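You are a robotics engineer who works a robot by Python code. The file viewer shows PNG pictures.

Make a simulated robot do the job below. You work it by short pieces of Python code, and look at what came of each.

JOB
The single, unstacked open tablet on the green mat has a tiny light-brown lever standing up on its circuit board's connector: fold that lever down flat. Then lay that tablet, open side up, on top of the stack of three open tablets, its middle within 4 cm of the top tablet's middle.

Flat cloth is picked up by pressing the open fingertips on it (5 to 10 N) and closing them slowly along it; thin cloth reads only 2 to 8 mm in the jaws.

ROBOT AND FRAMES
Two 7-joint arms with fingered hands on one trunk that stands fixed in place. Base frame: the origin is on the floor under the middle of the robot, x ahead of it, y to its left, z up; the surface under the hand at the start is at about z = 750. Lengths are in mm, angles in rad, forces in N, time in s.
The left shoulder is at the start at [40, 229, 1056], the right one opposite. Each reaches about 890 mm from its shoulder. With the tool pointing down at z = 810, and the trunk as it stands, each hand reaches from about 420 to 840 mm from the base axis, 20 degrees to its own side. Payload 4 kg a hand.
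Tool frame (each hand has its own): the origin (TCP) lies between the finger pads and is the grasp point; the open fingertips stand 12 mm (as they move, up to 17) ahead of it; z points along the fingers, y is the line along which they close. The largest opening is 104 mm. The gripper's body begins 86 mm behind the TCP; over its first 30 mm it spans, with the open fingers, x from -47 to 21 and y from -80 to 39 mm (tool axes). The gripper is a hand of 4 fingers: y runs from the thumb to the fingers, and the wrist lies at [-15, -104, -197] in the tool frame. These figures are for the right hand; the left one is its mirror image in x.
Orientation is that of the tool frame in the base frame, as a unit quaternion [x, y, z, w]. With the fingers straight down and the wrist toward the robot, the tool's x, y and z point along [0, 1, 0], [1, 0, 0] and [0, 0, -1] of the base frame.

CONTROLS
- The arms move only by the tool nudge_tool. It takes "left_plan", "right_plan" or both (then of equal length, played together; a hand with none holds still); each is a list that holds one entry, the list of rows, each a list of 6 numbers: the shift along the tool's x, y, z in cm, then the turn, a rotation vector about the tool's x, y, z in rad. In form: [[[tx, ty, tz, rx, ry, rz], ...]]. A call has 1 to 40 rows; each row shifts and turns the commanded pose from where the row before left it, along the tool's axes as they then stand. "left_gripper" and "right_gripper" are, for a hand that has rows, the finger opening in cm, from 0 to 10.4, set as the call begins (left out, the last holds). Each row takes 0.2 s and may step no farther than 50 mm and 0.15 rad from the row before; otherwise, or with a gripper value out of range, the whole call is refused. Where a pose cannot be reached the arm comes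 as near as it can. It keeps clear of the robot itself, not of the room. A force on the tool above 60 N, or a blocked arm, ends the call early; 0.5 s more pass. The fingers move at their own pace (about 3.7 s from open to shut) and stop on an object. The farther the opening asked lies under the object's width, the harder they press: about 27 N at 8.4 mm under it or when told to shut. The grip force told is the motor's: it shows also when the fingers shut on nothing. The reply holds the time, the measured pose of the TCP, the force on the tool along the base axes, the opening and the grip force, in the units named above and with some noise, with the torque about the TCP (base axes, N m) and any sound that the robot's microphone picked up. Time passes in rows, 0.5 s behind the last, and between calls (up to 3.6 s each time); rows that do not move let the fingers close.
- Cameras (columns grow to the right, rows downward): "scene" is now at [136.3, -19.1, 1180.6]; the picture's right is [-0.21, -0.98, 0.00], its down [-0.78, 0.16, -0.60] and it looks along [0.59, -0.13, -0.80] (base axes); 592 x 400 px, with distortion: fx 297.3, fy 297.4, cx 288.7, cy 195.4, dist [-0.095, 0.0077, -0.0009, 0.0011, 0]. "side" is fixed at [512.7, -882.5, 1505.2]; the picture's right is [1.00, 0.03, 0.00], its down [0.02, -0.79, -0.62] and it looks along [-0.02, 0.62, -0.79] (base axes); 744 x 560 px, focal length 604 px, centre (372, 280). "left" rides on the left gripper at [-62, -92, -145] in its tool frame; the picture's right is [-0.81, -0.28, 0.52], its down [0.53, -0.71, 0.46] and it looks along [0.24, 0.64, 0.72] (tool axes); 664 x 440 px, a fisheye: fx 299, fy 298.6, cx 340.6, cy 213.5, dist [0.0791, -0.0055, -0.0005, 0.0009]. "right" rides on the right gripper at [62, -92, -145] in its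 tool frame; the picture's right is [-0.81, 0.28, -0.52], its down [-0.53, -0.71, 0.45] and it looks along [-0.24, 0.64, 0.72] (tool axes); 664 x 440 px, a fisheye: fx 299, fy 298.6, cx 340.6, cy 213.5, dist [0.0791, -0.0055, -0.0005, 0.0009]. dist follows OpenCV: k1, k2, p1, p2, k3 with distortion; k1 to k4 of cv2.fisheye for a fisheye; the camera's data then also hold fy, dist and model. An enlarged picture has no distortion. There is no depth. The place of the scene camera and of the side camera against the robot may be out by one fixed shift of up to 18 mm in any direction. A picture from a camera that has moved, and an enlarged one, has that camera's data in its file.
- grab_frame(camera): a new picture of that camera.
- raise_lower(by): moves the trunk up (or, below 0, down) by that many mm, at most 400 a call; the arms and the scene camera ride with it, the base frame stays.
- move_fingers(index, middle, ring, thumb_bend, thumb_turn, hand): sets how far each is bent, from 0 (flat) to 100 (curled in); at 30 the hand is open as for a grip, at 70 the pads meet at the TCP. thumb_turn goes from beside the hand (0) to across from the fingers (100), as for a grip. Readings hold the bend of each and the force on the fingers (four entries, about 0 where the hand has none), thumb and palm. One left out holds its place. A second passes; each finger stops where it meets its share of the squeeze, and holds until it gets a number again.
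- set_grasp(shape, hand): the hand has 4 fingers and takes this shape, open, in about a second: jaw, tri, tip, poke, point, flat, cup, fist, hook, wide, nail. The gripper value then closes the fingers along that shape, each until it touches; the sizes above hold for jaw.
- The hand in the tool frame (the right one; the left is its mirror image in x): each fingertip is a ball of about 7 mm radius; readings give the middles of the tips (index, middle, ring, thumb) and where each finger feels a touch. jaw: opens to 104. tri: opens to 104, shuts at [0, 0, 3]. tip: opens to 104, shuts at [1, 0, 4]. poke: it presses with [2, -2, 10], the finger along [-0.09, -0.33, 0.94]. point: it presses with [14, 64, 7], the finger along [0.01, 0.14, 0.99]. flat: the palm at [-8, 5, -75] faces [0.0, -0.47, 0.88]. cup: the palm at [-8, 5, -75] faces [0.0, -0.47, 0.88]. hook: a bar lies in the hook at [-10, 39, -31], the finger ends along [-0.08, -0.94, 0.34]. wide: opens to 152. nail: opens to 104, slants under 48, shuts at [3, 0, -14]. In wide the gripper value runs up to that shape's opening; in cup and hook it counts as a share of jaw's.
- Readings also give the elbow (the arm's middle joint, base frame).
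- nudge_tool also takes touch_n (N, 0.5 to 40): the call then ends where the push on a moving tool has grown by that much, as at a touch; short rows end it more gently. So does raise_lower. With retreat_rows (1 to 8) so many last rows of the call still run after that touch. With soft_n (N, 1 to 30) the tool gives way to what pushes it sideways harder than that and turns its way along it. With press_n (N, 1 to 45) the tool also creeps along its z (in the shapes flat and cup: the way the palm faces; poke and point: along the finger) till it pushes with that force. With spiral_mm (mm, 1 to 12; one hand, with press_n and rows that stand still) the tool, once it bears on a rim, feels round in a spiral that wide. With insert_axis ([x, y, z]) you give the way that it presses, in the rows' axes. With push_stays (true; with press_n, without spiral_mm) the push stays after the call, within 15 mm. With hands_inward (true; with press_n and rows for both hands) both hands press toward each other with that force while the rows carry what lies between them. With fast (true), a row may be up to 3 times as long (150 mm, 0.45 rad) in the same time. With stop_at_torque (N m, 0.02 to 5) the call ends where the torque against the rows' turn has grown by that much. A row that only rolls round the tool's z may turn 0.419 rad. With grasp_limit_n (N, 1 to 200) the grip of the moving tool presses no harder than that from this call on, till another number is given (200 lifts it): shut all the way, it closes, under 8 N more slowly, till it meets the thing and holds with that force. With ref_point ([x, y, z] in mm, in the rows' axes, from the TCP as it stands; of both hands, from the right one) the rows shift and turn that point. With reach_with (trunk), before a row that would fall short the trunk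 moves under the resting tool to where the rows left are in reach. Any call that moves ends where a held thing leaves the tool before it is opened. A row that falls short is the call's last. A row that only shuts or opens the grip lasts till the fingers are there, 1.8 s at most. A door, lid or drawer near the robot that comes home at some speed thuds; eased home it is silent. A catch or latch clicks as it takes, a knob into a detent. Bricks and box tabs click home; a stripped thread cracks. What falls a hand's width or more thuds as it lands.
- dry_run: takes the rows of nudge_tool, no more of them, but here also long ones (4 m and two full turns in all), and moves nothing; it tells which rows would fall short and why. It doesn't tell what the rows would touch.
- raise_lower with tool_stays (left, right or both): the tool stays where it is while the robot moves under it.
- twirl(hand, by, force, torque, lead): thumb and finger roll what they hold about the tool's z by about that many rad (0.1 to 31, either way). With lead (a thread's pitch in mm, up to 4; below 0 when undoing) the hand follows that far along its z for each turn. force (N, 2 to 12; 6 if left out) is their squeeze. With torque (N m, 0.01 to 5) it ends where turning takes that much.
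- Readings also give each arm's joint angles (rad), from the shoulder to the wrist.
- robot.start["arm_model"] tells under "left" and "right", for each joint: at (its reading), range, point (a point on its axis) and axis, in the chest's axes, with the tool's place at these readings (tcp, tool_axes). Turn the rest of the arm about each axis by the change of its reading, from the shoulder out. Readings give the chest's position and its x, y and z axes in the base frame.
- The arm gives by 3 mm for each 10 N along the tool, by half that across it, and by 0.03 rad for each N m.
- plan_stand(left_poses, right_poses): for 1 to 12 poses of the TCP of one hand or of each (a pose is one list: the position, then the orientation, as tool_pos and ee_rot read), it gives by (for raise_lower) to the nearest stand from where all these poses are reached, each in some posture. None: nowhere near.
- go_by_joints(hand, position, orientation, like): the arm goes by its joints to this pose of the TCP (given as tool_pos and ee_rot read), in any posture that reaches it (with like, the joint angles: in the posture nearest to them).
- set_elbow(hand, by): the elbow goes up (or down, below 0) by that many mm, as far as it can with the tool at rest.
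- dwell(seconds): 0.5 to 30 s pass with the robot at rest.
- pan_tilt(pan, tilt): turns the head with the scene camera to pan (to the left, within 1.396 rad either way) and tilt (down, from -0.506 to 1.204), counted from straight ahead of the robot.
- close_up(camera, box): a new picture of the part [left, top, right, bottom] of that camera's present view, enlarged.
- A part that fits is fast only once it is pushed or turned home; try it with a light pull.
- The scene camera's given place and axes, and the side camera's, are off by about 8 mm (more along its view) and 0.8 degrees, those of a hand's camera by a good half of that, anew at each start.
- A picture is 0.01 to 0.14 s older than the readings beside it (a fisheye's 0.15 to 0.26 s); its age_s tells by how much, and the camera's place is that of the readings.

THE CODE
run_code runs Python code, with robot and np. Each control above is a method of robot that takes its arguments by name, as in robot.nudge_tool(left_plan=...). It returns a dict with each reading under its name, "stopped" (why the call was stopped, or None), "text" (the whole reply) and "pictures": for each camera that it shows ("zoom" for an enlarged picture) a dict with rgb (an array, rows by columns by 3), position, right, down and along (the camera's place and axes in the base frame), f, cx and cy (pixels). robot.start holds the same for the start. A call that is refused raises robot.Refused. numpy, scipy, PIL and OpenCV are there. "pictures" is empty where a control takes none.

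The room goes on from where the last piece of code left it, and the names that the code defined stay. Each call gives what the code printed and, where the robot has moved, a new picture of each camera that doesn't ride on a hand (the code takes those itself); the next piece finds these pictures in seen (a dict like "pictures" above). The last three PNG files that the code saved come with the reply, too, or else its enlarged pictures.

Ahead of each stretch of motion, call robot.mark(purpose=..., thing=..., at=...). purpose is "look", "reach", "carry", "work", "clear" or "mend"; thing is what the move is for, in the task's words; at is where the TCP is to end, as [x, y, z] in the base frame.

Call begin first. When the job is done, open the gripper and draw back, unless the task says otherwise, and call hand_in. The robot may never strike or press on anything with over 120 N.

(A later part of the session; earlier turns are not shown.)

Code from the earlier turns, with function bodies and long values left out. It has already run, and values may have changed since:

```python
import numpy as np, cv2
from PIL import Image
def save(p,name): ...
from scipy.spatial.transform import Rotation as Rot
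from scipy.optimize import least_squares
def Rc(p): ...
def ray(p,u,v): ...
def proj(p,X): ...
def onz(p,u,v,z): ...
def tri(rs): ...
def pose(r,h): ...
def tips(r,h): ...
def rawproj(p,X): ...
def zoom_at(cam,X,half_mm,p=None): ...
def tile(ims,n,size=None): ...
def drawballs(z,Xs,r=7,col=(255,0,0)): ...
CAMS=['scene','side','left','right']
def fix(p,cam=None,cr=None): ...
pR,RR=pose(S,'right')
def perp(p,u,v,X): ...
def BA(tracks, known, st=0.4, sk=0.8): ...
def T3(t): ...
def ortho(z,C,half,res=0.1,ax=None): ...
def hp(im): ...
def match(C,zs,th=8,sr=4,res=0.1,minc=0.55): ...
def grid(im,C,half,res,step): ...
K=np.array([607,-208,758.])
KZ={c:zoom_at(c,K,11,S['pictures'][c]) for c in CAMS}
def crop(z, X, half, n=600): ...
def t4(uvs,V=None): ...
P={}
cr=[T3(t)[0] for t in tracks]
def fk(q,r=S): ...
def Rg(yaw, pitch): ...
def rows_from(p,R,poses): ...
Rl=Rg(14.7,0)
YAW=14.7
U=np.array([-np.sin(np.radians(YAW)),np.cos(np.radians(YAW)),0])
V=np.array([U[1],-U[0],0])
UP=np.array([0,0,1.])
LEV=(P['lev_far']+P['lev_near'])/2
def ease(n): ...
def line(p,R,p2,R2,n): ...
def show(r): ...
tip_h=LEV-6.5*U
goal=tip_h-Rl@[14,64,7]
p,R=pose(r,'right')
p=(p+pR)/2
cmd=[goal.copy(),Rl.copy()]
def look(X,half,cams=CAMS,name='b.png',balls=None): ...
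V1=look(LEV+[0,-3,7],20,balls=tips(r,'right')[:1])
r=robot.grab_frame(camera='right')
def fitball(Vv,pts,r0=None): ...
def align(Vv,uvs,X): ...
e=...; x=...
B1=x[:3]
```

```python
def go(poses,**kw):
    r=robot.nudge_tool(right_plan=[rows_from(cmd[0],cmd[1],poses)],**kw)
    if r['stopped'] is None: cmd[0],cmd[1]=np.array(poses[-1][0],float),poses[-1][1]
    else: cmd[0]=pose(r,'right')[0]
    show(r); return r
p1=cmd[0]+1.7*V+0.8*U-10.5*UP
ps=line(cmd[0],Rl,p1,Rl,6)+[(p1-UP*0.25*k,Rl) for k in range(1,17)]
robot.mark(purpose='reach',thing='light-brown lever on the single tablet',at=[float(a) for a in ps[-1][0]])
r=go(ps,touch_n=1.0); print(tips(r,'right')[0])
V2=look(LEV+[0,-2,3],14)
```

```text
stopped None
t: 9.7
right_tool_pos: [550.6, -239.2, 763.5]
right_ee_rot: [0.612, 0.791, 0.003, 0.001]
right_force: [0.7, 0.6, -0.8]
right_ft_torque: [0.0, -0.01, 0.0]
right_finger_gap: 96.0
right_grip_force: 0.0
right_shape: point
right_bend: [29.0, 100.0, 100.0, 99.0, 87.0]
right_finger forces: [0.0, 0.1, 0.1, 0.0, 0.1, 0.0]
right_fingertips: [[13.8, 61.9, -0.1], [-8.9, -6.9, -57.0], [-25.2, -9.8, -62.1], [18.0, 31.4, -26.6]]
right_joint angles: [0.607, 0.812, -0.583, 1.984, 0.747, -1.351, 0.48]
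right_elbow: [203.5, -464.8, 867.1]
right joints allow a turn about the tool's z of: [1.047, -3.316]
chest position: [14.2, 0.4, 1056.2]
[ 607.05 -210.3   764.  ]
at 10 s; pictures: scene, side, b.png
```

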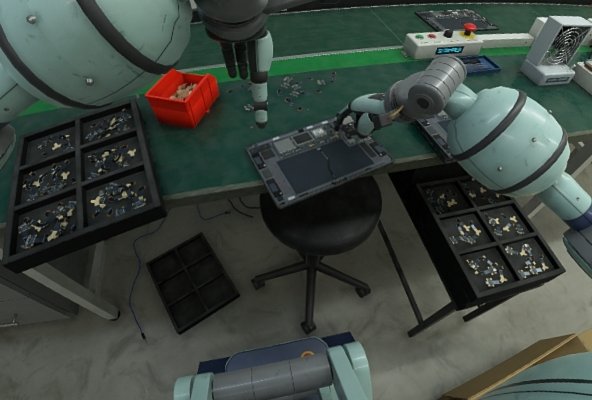

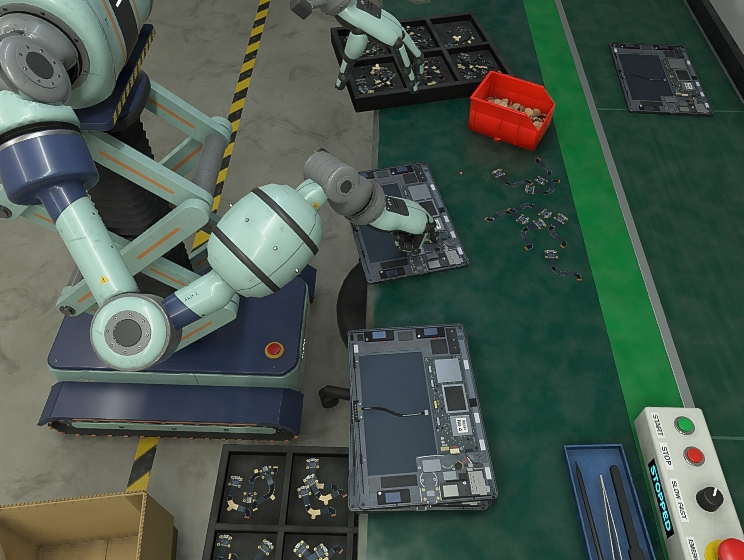

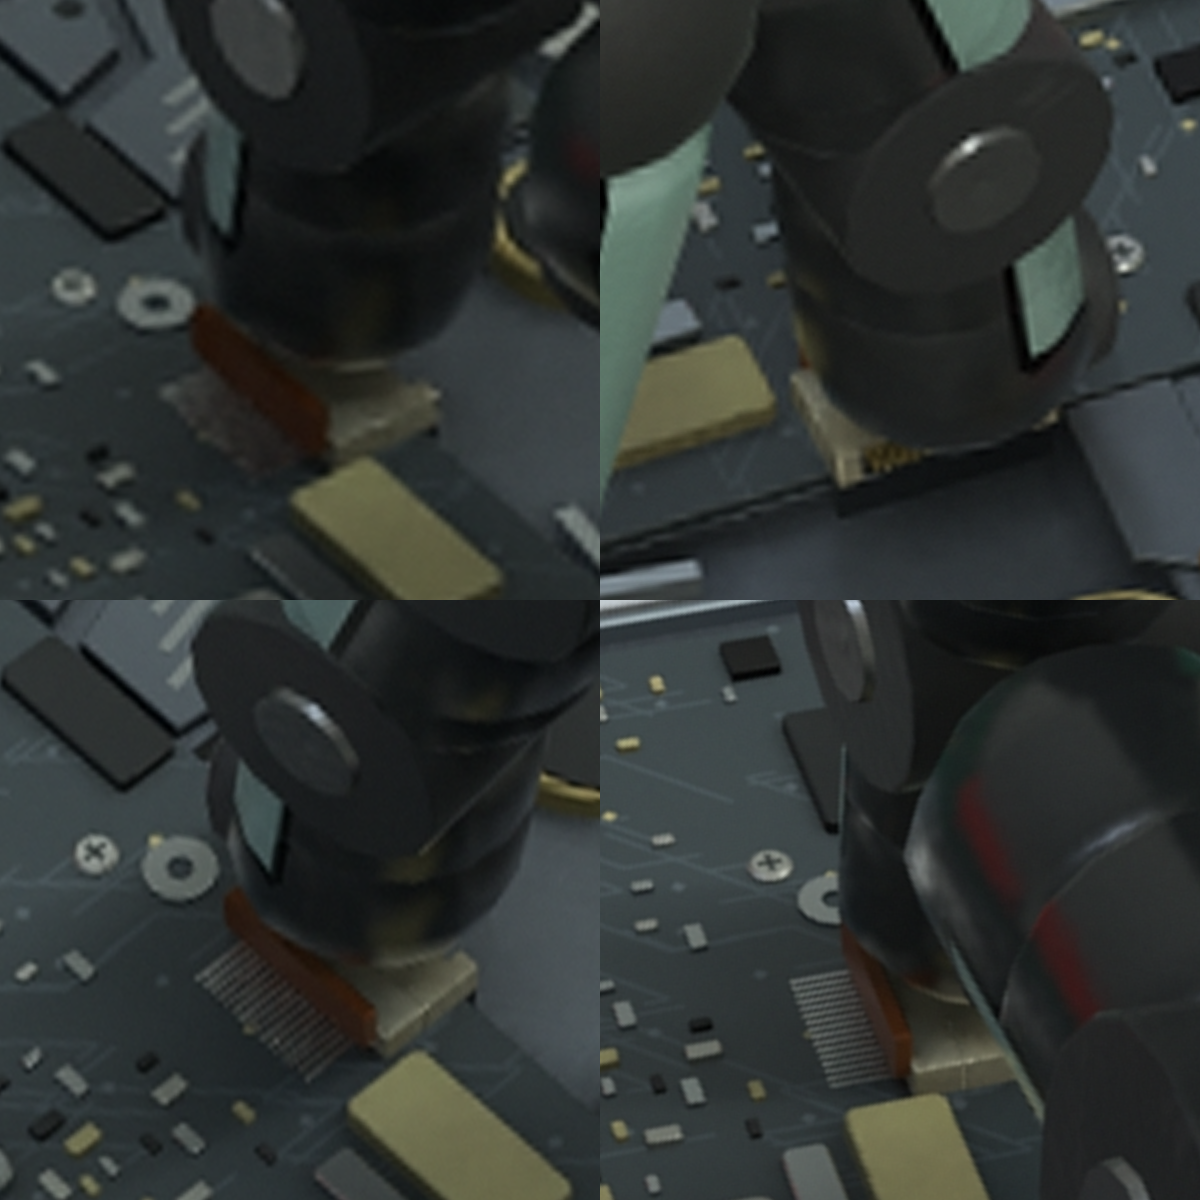

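```python
P['screw']=t4([(129,342),(1052,296),(146,907),(807,935)],V1)[0]; print(P['screw'])
align(V2,dict(zip(CAMS,[(74,287),(1122,254),(96,853),(771,865)])),P['screw'])
N=(None,None)
c1=t4([(297,26),N,(320,708),(882,635)],V1); c2=t4([(258,38),N,(306,742),(846,645)],V2); print(c1,c2,c2[0]-c1[0])
for r0 in (None,7):
    x,e=fitball(V2,dict(scene=[(495,230),(460,315),(410,355),(350,368),(290,356)],side=[(793,300),(815,380),(880,435),(950,448),(1020,430),(1075,380)],left=[(240,880),(290,937),(370,968),(440,955),(500,900)],right=[(840,880),(855,940),(900,985),(960,1002)]),r0)
    print(x,e); B2=x[:3]; print('rel',(B2-LEV)@U,(B2-LEV)@V,B2[2]-(r0 or x[3])-758.25)
```

```text
[ 618.3  -200.21  756.89]
scene shift px 1.6 -1.4
side shift px 1.7 0.5
left shift px 38.9 0.1
right shift px 18.1 20.9
(array([ 603.23, -205.96,  794.3 ]), [0.6990797906628903, 0.33462091965991486, 0.3836736105375859]) (array([ 604.29, -204.08,  781.38]), [0.1893026360253193, 0.06691145147087421, 0.20330531331383997]) [  1.06   1.88 -12.93]
[ 608.46 -210.1   765.6     6.9 ] [ 0.06  0.02  0.07  0.01 -0.03  0.06  0.01 -0.15 -0.2  -0.03  0.19  0.09 -0.09  0.02  0.05 -0.07 -0.32  0.1   0.19  0.01 -0.  ]
rel -5.1067571878799 0.2634349763153791 0.4468761887129631
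[ 608.49 -210.1   765.75    7.  ] [-0.02  0.01  0.1   0.04 -0.01 -0.01 -0.01 -0.14 -0.19 -0.06  0.12  0.02 -0.11  0.03  0.05 -0.1  -0.39  0.08  0.21  0.04  0.  ]
rel -5.1176587032024585 0.2933071009760247 0.4987741888742221
at 10 s; pictures: none, as the robot has not moved
```

```python
p0=cmd[0].copy()
ps=[(p0+U*0.5*k-UP*0.2*min(1,k/8),Rl) for k in range(1,14)]
robot.mark(purpose='work',thing='light-brown lever on the single tablet',at=[float(a) for a in ps[-1][0]])
r=go(ps,touch_n=4.0); print(tips(r,'right')[0])
V3=look(LEV+[0,0,3],14)
```

```text
stopped None
t: 12.8
right_tool_pos: [548.1, -232.9, 764.6]
right_ee_rot: [0.613, 0.79, 0.004, 0.001]
right_force: [0.2, -0.1, 1.1]
right_ft_torque: [-0.01, -0.06, -0.02]
right_finger_gap: 0.0
right_grip_force: 0.1
right_shape: point
right_bend: [29.0, 100.0, 100.0, 99.0, 87.0]
right_finger forces: [1.1, 0.1, 0.1, 0.0, 0.0, 0.0]
right_fingertips: [[14.5, 63.0, -0.3], [-8.9, -6.9, -57.0], [-25.2, -9.8, -62.1], [18.0, 31.4, -26.6]]
right_touch: [[12.9, 63.3, 6.0], -, -, -]
right_joint angles: [0.607, 0.801, -0.59, 1.997, 0.733, -1.36, 0.494]
right_elbow: [203.6, -465.0, 863.6]
right joints allow a turn about the tool's z of: [1.047, -3.316]
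chest position: [14.1, 0.4, 1056.2]
[ 605.52 -203.21  765.42]
at 13 s; pictures: scene, side, b.png
```

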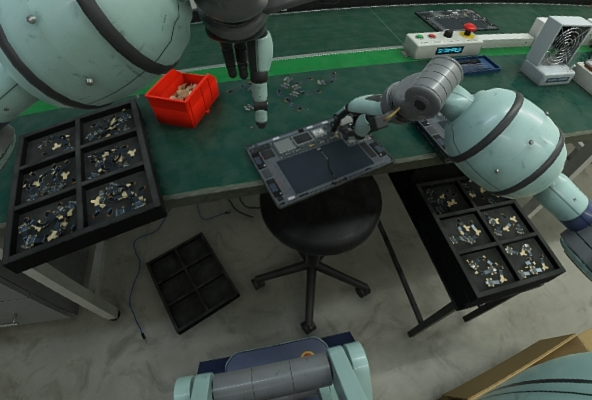

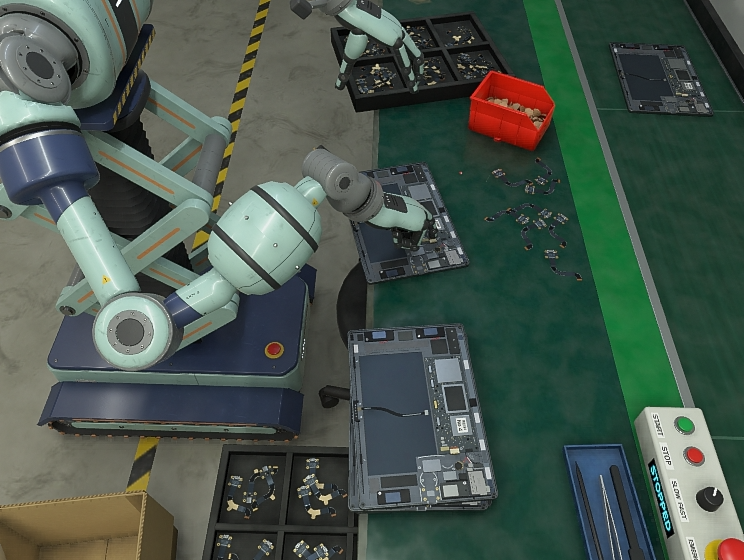

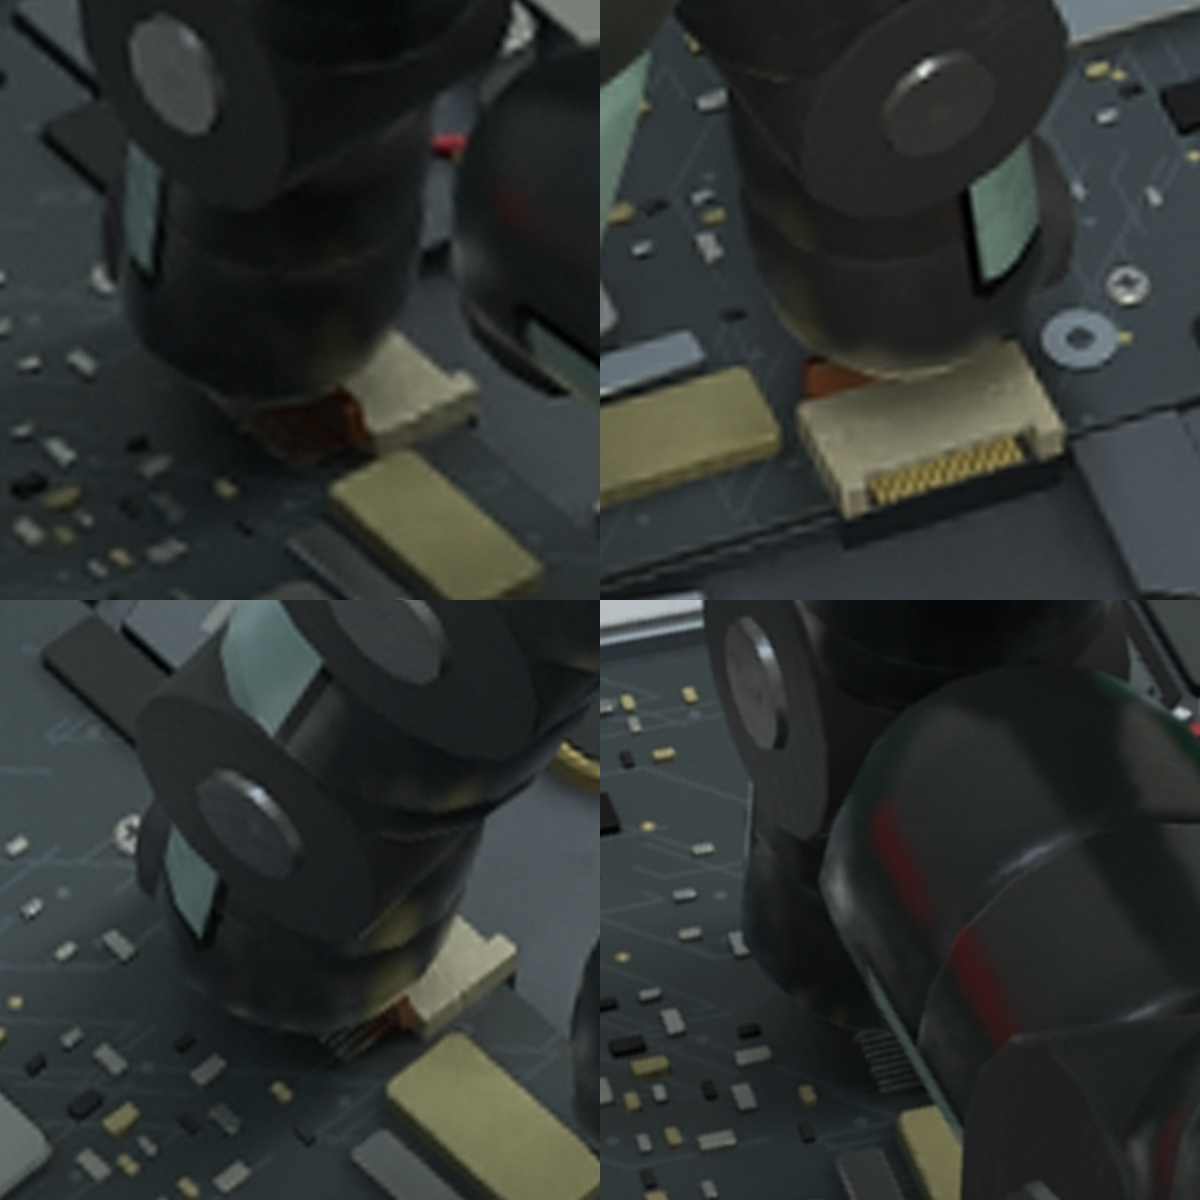

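```python
Xc=P['lev_near']-UP
a=[crop(KZ[c],Xc,5,450) for c in CAMS[:3]]
zz={c:zoom_at(c,Xc,6,fix(robot.grab_frame(camera=c)['pictures'][c],c)) for c in CAMS[:3]}
b=[crop(zz[c],Xc,5,450) for c in CAMS[:3]]
def br(im,g=0.6): return (255*(im/255.)**g).astype(np.uint8)
Image.fromarray(tile([br(v['rgb']) for v in a+b],3)).save('a.png')
align(V3,dict(side=(1128,286),left=(132,835)),P['screw'])
x,e=fitball(V3,dict(scene=[(420,250),(400,325),(345,382),(280,398),(200,385),(135,330)],side=[(745,230),(770,310),(830,360),(900,378),(970,360),(1020,320)],left=[(170,960),(215,1010),(290,1034),(370,1015),(440,950)]),7)
B3=x[:3]; print(x,e,'rel',(B3-LEV)@U,(B3-LEV)@V,B3[2]-7-758.25)
```

```text
side shift px 1.8 1.0
left shift px 36.3 0.5
[ 606.88 -203.49  766.15    7.  ] [ 0.18  0.01 -0.1  -0.4  -0.3  -0.04  0.05  0.04 -0.08  0.03  0.08  0.21  0.26  0.38  0.27  0.07  0.16  0.  ] rel 1.6902414308172249 0.40604696437996085 0.9023954760057222
at 13 s; pictures: a.png
```

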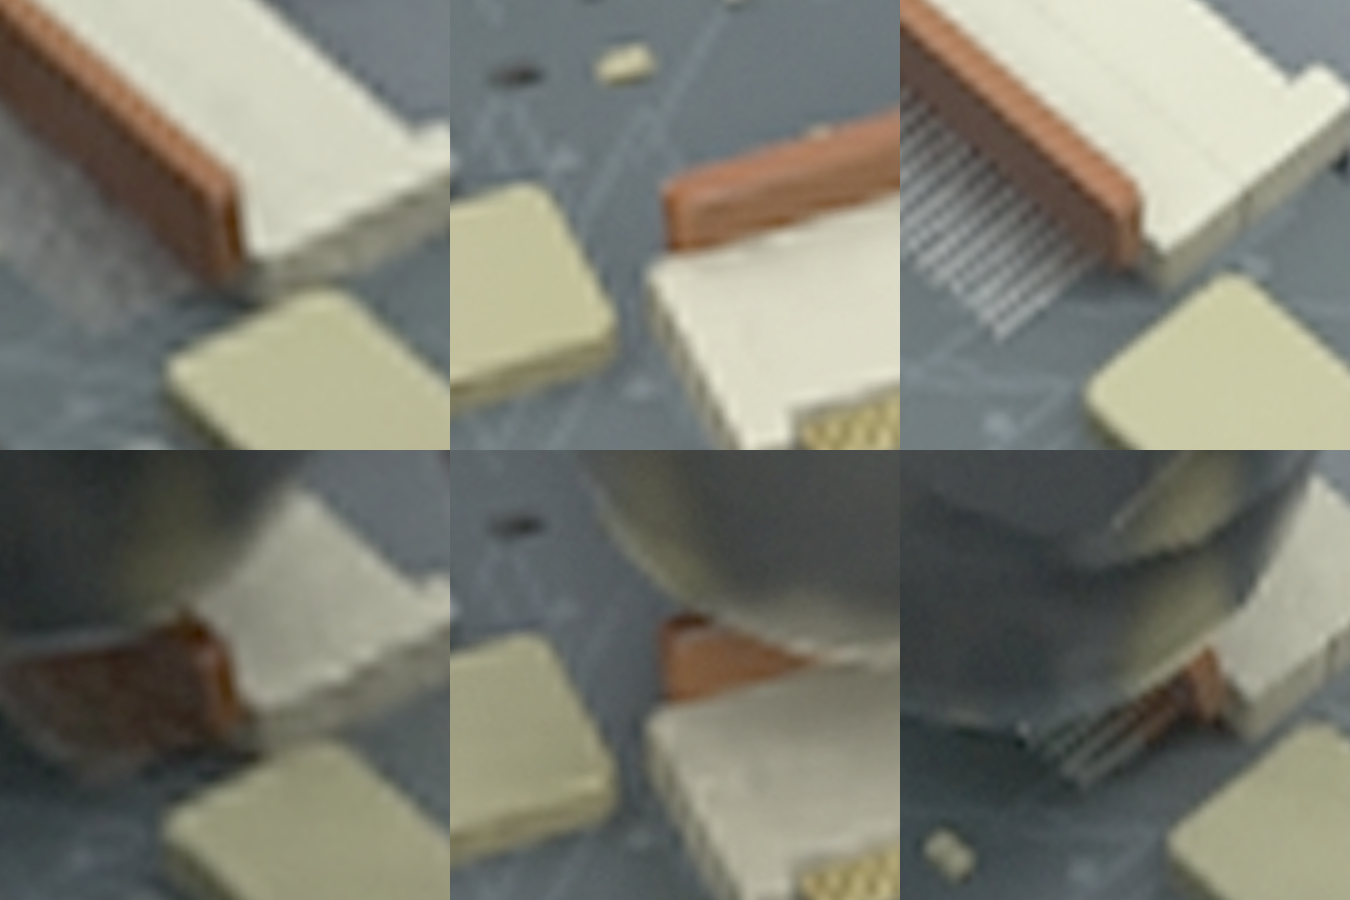

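```python
p0=cmd[0].copy()
path=[(-0.2,0.8),(-1.2,1.6),(-2.8,1.9),(-4.4,1.7),(-5.7,1.1),(-6.4,0.5),(-6.6,0.1)]+[(-6.6,-0.2*k) for k in range(1,15)]
ps=[(p0+U*a+UP*b,Rl) for a,b in path]
robot.mark(purpose='mend',thing='light-brown lever on the single tablet',at=[float(a) for a in ps[-1][0]])
r=go(ps,touch_n=1.2); print(tips(r,'right')[0],p0)
V4=look(LEV+[0,-2,3],14)
```

```text
stopped stopped in row 21 (right hand): the force on the tool changed by as much as was asked; the commanded pose now lies on the row's line, as far along as the tool got
t: 17.8
right_tool_pos: [551.0, -239.9, 761.8]
right_ee_rot: [0.613, 0.79, 0.004, 0.001]
right_force: [0.0, -0.6, 0.5]
right_ft_torque: [0.03, -0.07, 0.05]
right_finger_gap: 96.1
right_grip_force: 0.2
right_shape: point
right_bend: [29.0, 100.0, 100.0, 99.0, 87.0]
right_finger forces: [0.8, 0.0, 0.0, 0.1, 0.0, 0.0]
right_fingertips: [[14.5, 63.0, -0.3], [-8.9, -6.9, -57.0], [-25.2, -9.8, -62.1], [18.0, 31.4, -26.6]]
right_touch: [[14.0, 63.7, 5.6], -, -, -]
right_joint angles: [0.604, 0.812, -0.583, 1.984, 0.744, -1.346, 0.478]
right_elbow: [201.7, -466.4, 864.7]
right joints allow a turn about the tool's z of: [1.047, -3.316]
chest position: [14.1, 0.4, 1056.2]
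stopped in row 21 (right hand): the force on the tool changed by as much as was asked; the commanded pose now lies on the row's line, as far along as the tool got
[ 608.42 -210.21  762.62] [ 550.  -233.8  760.3]
at 18 s; pictures: scene, side, b.png
```

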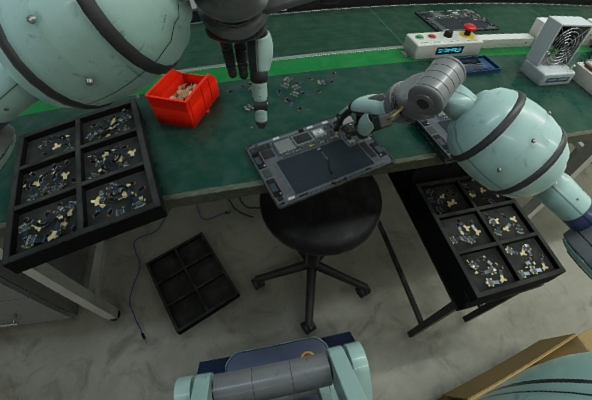

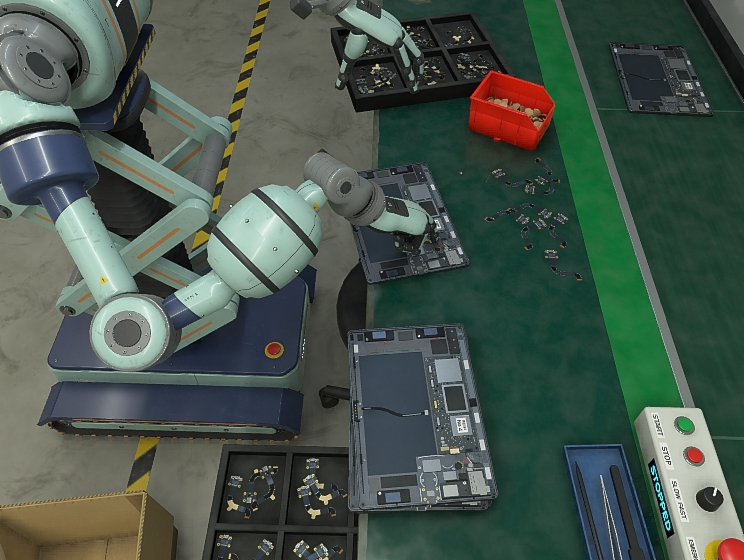

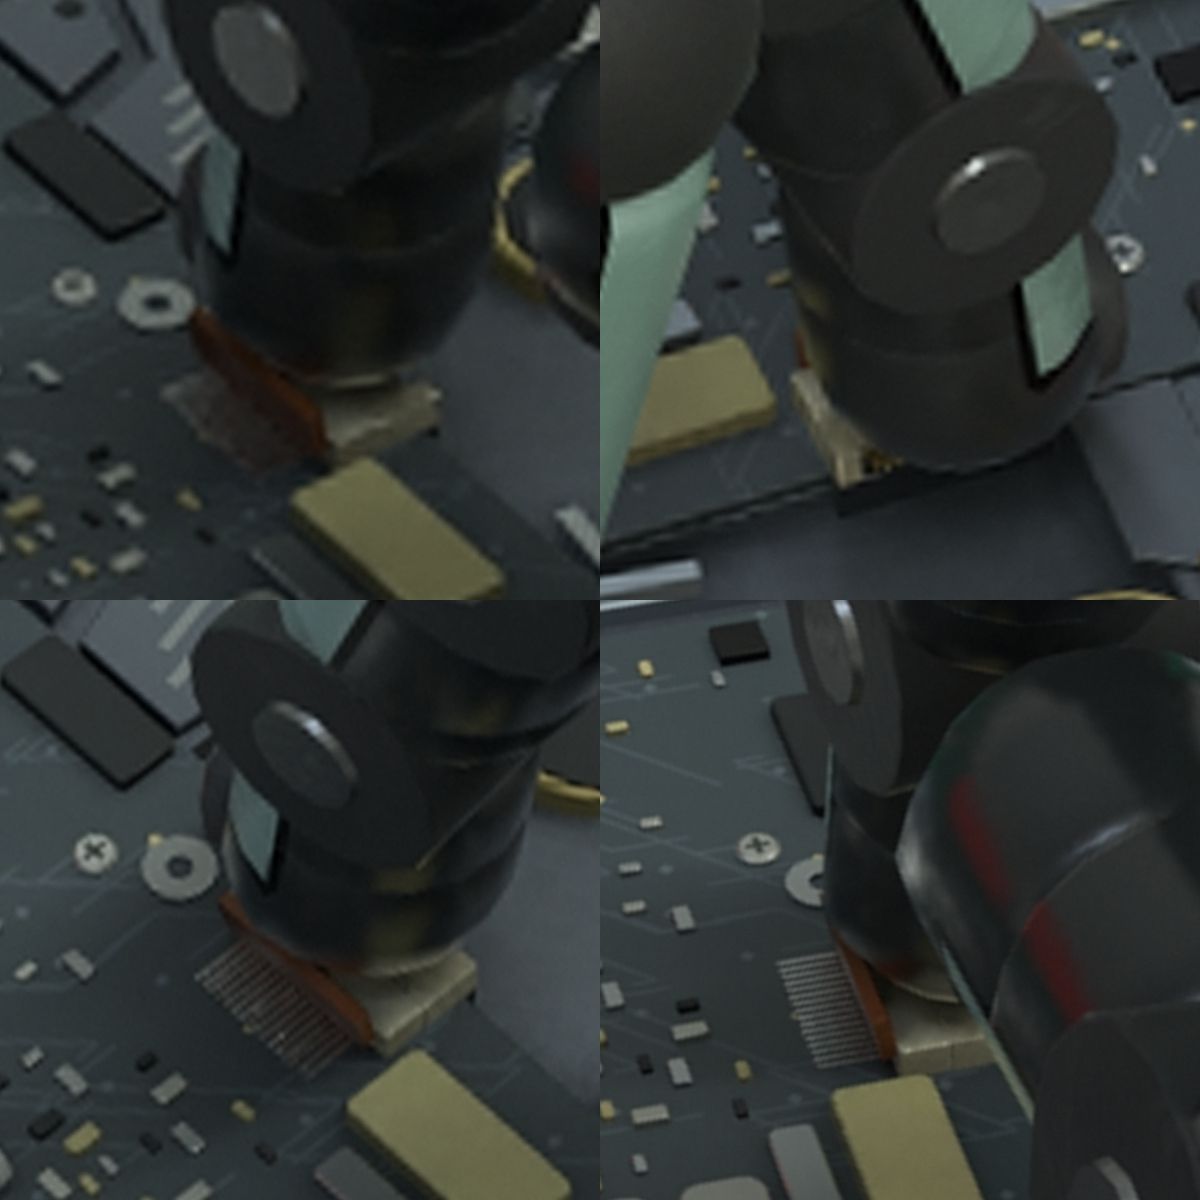

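```python
p0=cmd[0].copy()
path=[(0.4*k,-min(0.7,0.14*k)) for k in range(1,16)]
ps=[(p0+U*a+UP*b,Rl) for a,b in path]
robot.mark(purpose='work',thing='light-brown lever on the single tablet',at=[float(a) for a in ps[-1][0]])
r=go(ps,touch_n=6); print(tips(r,'right')[0],p0)
V5=look(LEV+[0,0,3],14)
Image.fromarray(br(tile([V5[c]['rgb'] for c in CAMS],2),0.7)).save('b.png')
```

```text
stopped None
t: 21.1
right_tool_pos: [549.7, -234.6, 762.1]
right_ee_rot: [0.613, 0.79, 0.004, 0.001]
right_force: [0.6, -0.4, 2.0]
right_ft_torque: [0.03, -0.11, -0.03]
right_finger_gap: 0.0
right_grip_force: 0.0
right_shape: point
right_bend: [29.0, 100.0, 100.0, 99.0, 87.0]
right_finger forces: [1.7, 0.0, 0.0, 0.0, 0.0, 0.0]
right_fingertips: [[14.5, 63.0, -0.3], [-8.9, -6.9, -57.0], [-25.2, -9.8, -62.1], [18.0, 31.4, -26.6]]
right_touch: [[13.5, 62.7, 4.9], -, -, -]
right_joint angles: [0.602, 0.803, -0.588, 1.993, 0.731, -1.353, 0.49]
right_elbow: [202.3, -466.6, 861.5]
right joints allow a turn about the tool's z of: [1.047, -3.316]
chest position: [14.1, 0.3, 1056.2]
[ 607.12 -204.91  762.92] [ 551.  -239.9  761.8]
at 22 s; pictures: scene, side, b.png
```

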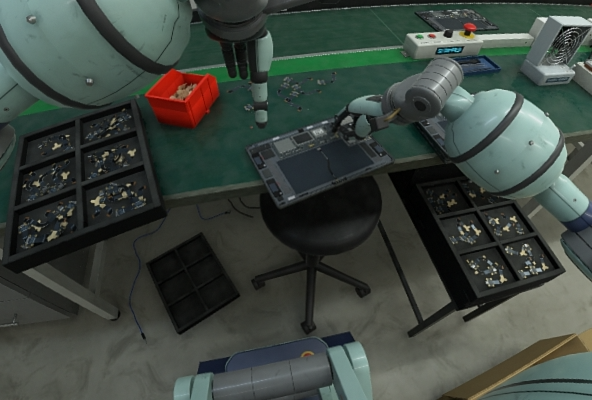

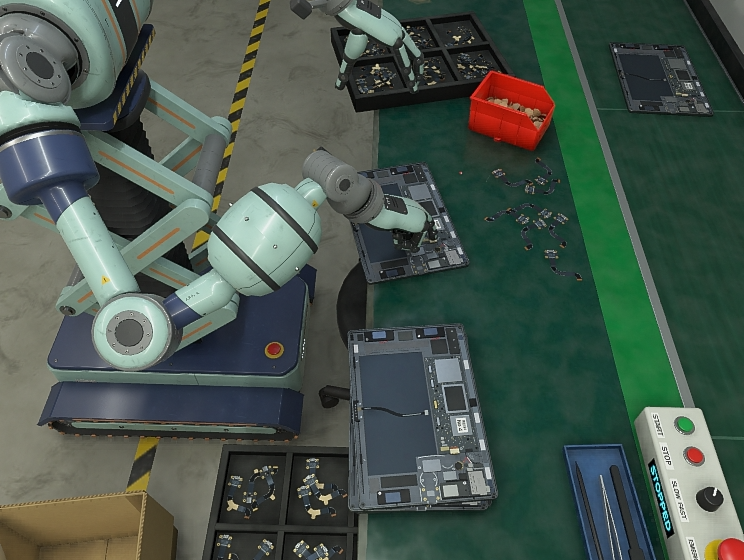

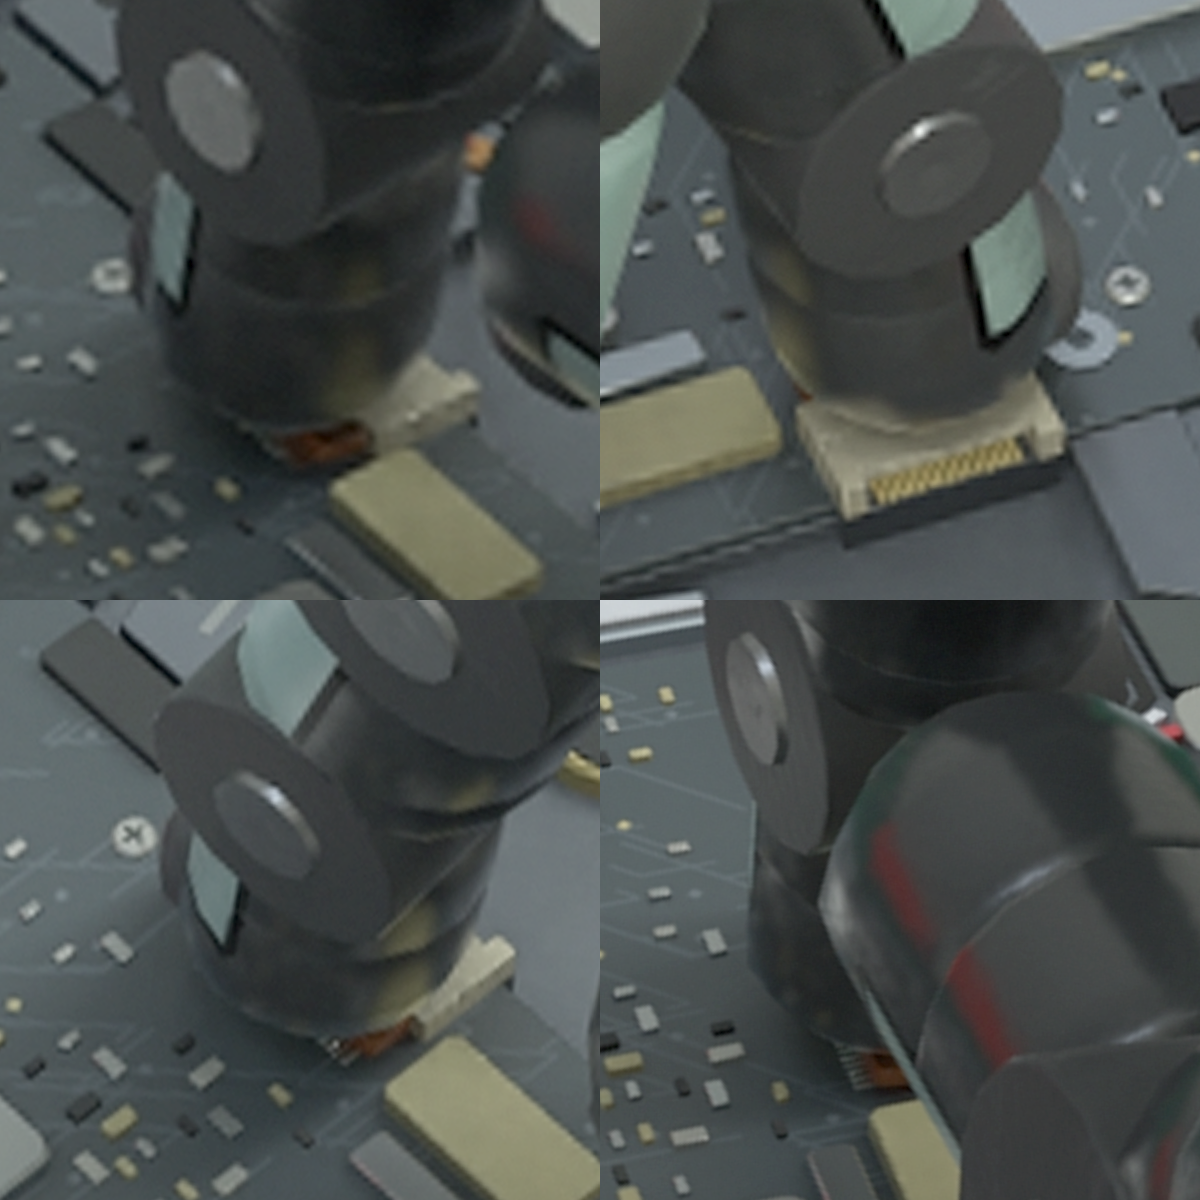

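```python
p0=cmd[0].copy()
ps=[(p0+U*0.4*k-UP*0.12*k,Rl) for k in range(1,5)]
robot.mark(purpose='work',thing='light-brown lever on the single tablet',at=[float(a) for a in ps[-1][0]])
r=go(ps,touch_n=4); print(tips(r,'right')[0],p0)
zz={c:zoom_at(c,Xc,6,fix(robot.grab_frame(camera=c)['pictures'][c],c)) for c in CAMS}
b=[crop(zz[c],Xc,5,450) for c in CAMS]
Image.fromarray(tile([br(v['rgb']) for v in b],2)).save('a.png')
```

```text
stopped None
t: 22.5
right_tool_pos: [550.0, -233.3, 763.1]
right_ee_rot: [0.613, 0.79, 0.006, 0.002]
right_force: [0.1, -0.7, 1.6]
right_ft_torque: [0.06, -0.11, 0.0]
right_finger_gap: 96.0
right_grip_force: 0.1
right_shape: point
right_bend: [29.0, 100.0, 100.0, 99.0, 87.0]
right_finger forces: [1.4, 0.1, 0.0, 0.0, 0.0, 0.0]
right_fingertips: [[14.2, 61.6, 0.2], [-8.9, -6.9, -57.0], [-25.2, -9.8, -62.1], [18.0, 31.4, -26.6]]
right_touch: [[12.7, 61.9, 5.1], -, -, -]
right_joint angles: [0.604, 0.799, -0.59, 1.991, 0.728, -1.354, 0.492]
right_elbow: [202.4, -465.8, 861.4]
right joints allow a turn about the tool's z of: [1.047, -3.316]
chest position: [14.0, 0.4, 1056.2]
[ 606.14 -204.25  763.69] [ 549.48 -234.1   761.1 ]
at 23 s; pictures: scene, side, a.png
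```

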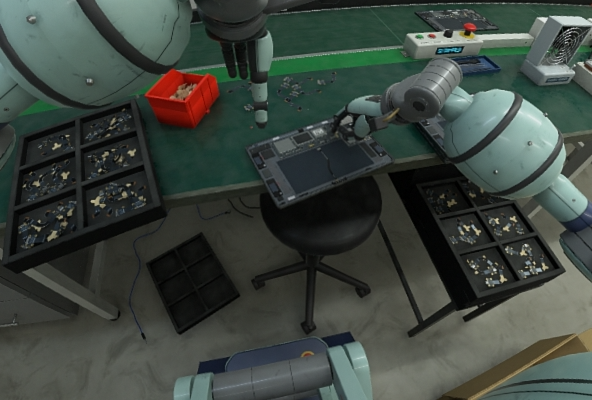

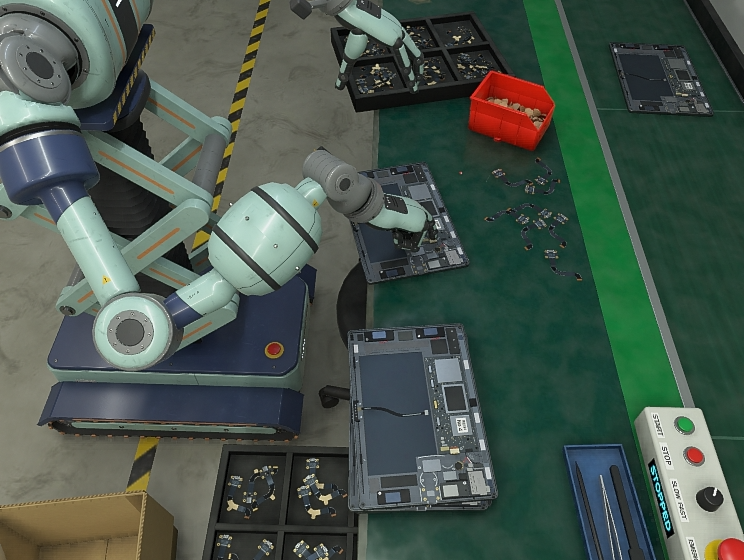

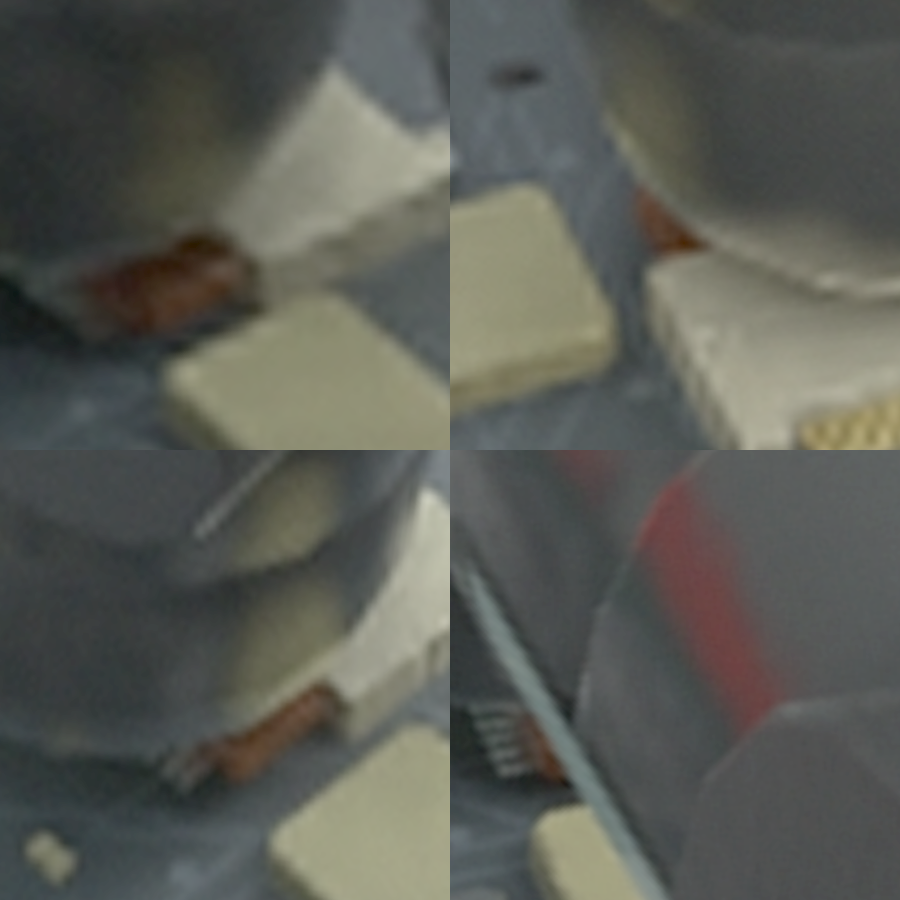

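```python
p0=cmd[0].copy()
ps=[(p0+U*min(1.0,0.25*k)-UP*0.25*k,Rl) for k in range(1,8)]
robot.mark(purpose='work',thing='light-brown lever on the single tablet',at=[float(a) for a in ps[-1][0]])
r=go(ps,touch_n=2.5); print(tips(r,'right')[0],p0)
zz2={c:zoom_at(c,Xc,6,fix(robot.grab_frame(camera=c)['pictures'][c],c)) for c in CAMS}
b2=[crop(zz2[c],Xc,5,450) for c in CAMS]
Image.fromarray(tile([br(v['rgb']) for v in b2],2)).save('a.png')
```

```text
stopped None
t: 24.3
right_tool_pos: [548.3, -231.7, 760.1]
right_ee_rot: [0.613, 0.79, 0.007, 0.002]
right_force: [0.3, -0.1, 3.0]
right_ft_torque: [0.11, -0.13, -0.04]
right_finger_gap: 96.0
right_grip_force: 0.0
right_shape: point
right_bend: [29.0, 100.0, 100.0, 99.0, 87.0]
right_finger forces: [2.8, 0.0, 0.0, 0.1, 0.0, 0.0]
right_fingertips: [[12.7, 62.8, -0.7], [-8.9, -6.9, -57.0], [-25.2, -9.8, -62.1], [18.0, 31.4, -26.6]]
right_touch: [[12.3, 63.0, 4.5], -, -, -]
right_joint angles: [0.6, 0.798, -0.592, 1.995, 0.724, -1.351, 0.494]
right_elbow: [205.1, -462.6, 860.9]
right joints allow a turn about the tool's z of: [1.047, -3.316]
chest position: [13.8, 0.4, 1056.2]
[ 605.96 -203.81  761.72] [ 549.07 -232.55  760.62]
at 24 s; pictures: scene, side, a.png
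```

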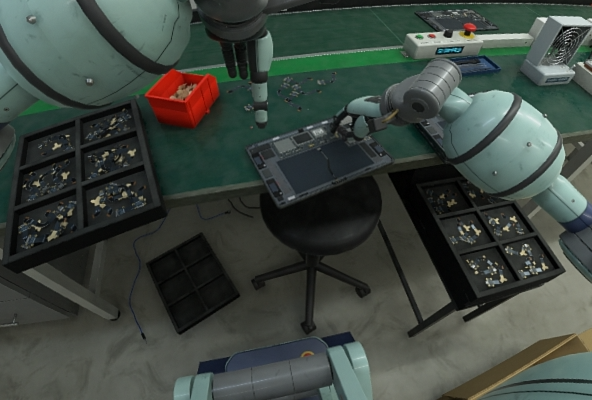

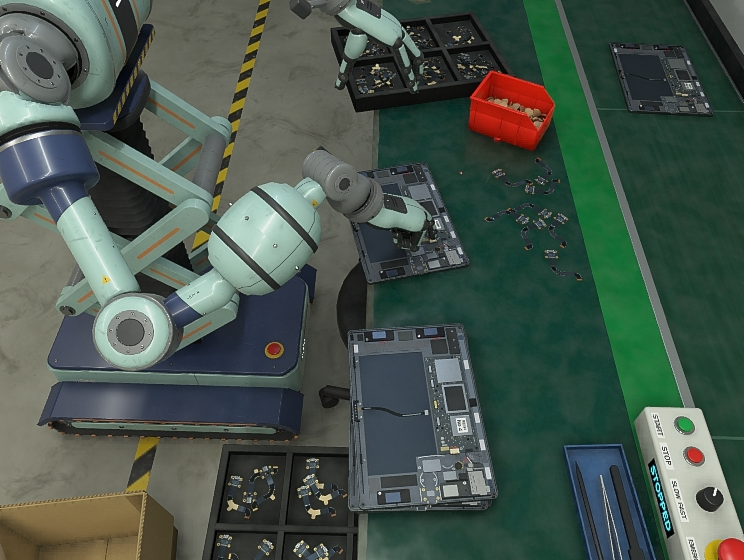

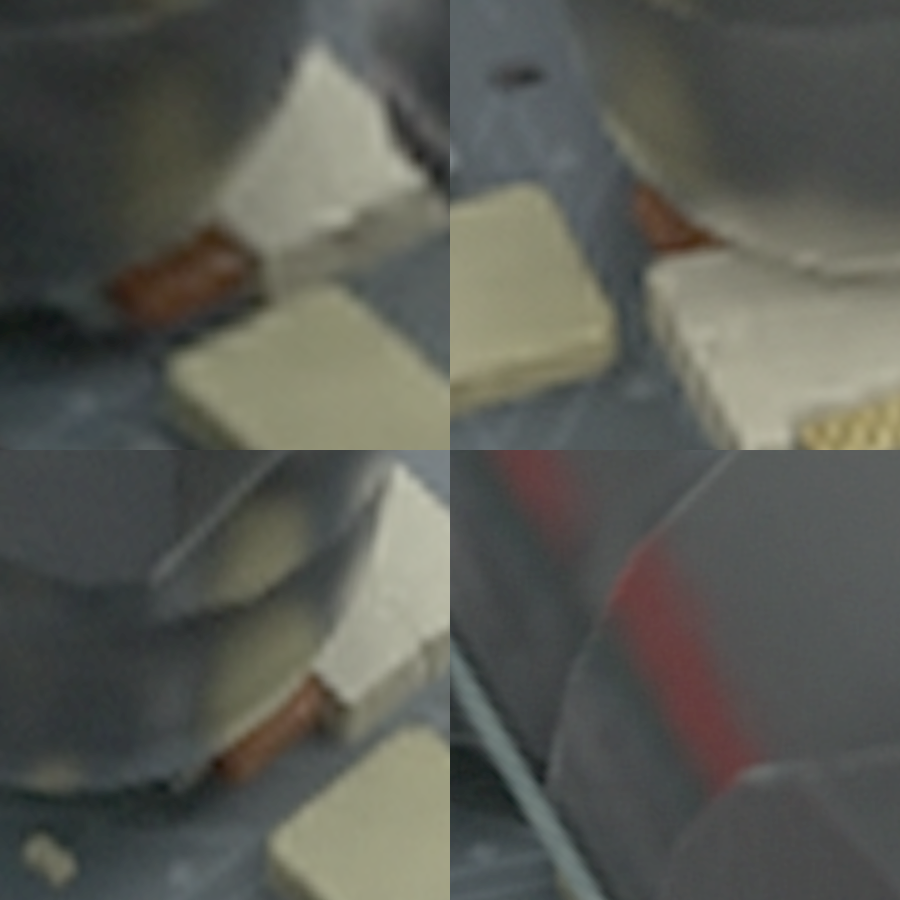

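```python
TC=np.mean(cr[:4],0); E=TC-85*V; E[2]=0
def bez(Ps,s):
    Ps=[np.asarray(p,float) for p in Ps]
    while len(Ps)>1: Ps=[a+(b-a)*s for a,b in zip(Ps[:-1],Ps[1:])]
    return Ps[0]
A=E+42*V-58*U+806*UP
p0=cmd[0].copy()
ps=[(bez([p0,p0+35*UP,A],s),Rg(YAW,20*s*s)) for s in ease(7)]
robot.mark(purpose='clear',thing='light-brown lever on the single tablet',at=[float(a) for a in A])
r=go(ps)
V6=look(K,12)
```

```text
stopped None
t: 26.1
right_tool_pos: [524.3, -224.0, 806.8]
right_ee_rot: [0.602, 0.779, 0.139, 0.108]
right_force: [0.5, 0.2, 0.4]
right_ft_torque: [-0.02, 0.01, -0.03]
right_finger_gap: 0.1
right_grip_force: 0.1
right_shape: point
right_bend: [29.0, 100.0, 100.0, 99.0, 87.0]
right_finger forces: [0.0, 0.0, 0.1, 0.1, 0.1, 0.0]
right_fingertips: [[14.3, 62.8, 0.4], [-8.9, -6.9, -57.0], [-25.2, -9.8, -62.1], [18.0, 31.4, -26.6]]
right_joint angles: [0.358, 0.908, -0.449, 2.278, 0.487, -1.114, 0.649]
right_elbow: [142.8, -491.5, 856.2]
right joints allow a turn about the tool's z of: [1.222, -3.84]
chest position: [14.1, 0.3, 1056.2]
at 26 s; pictures: scene, side, b.png
```

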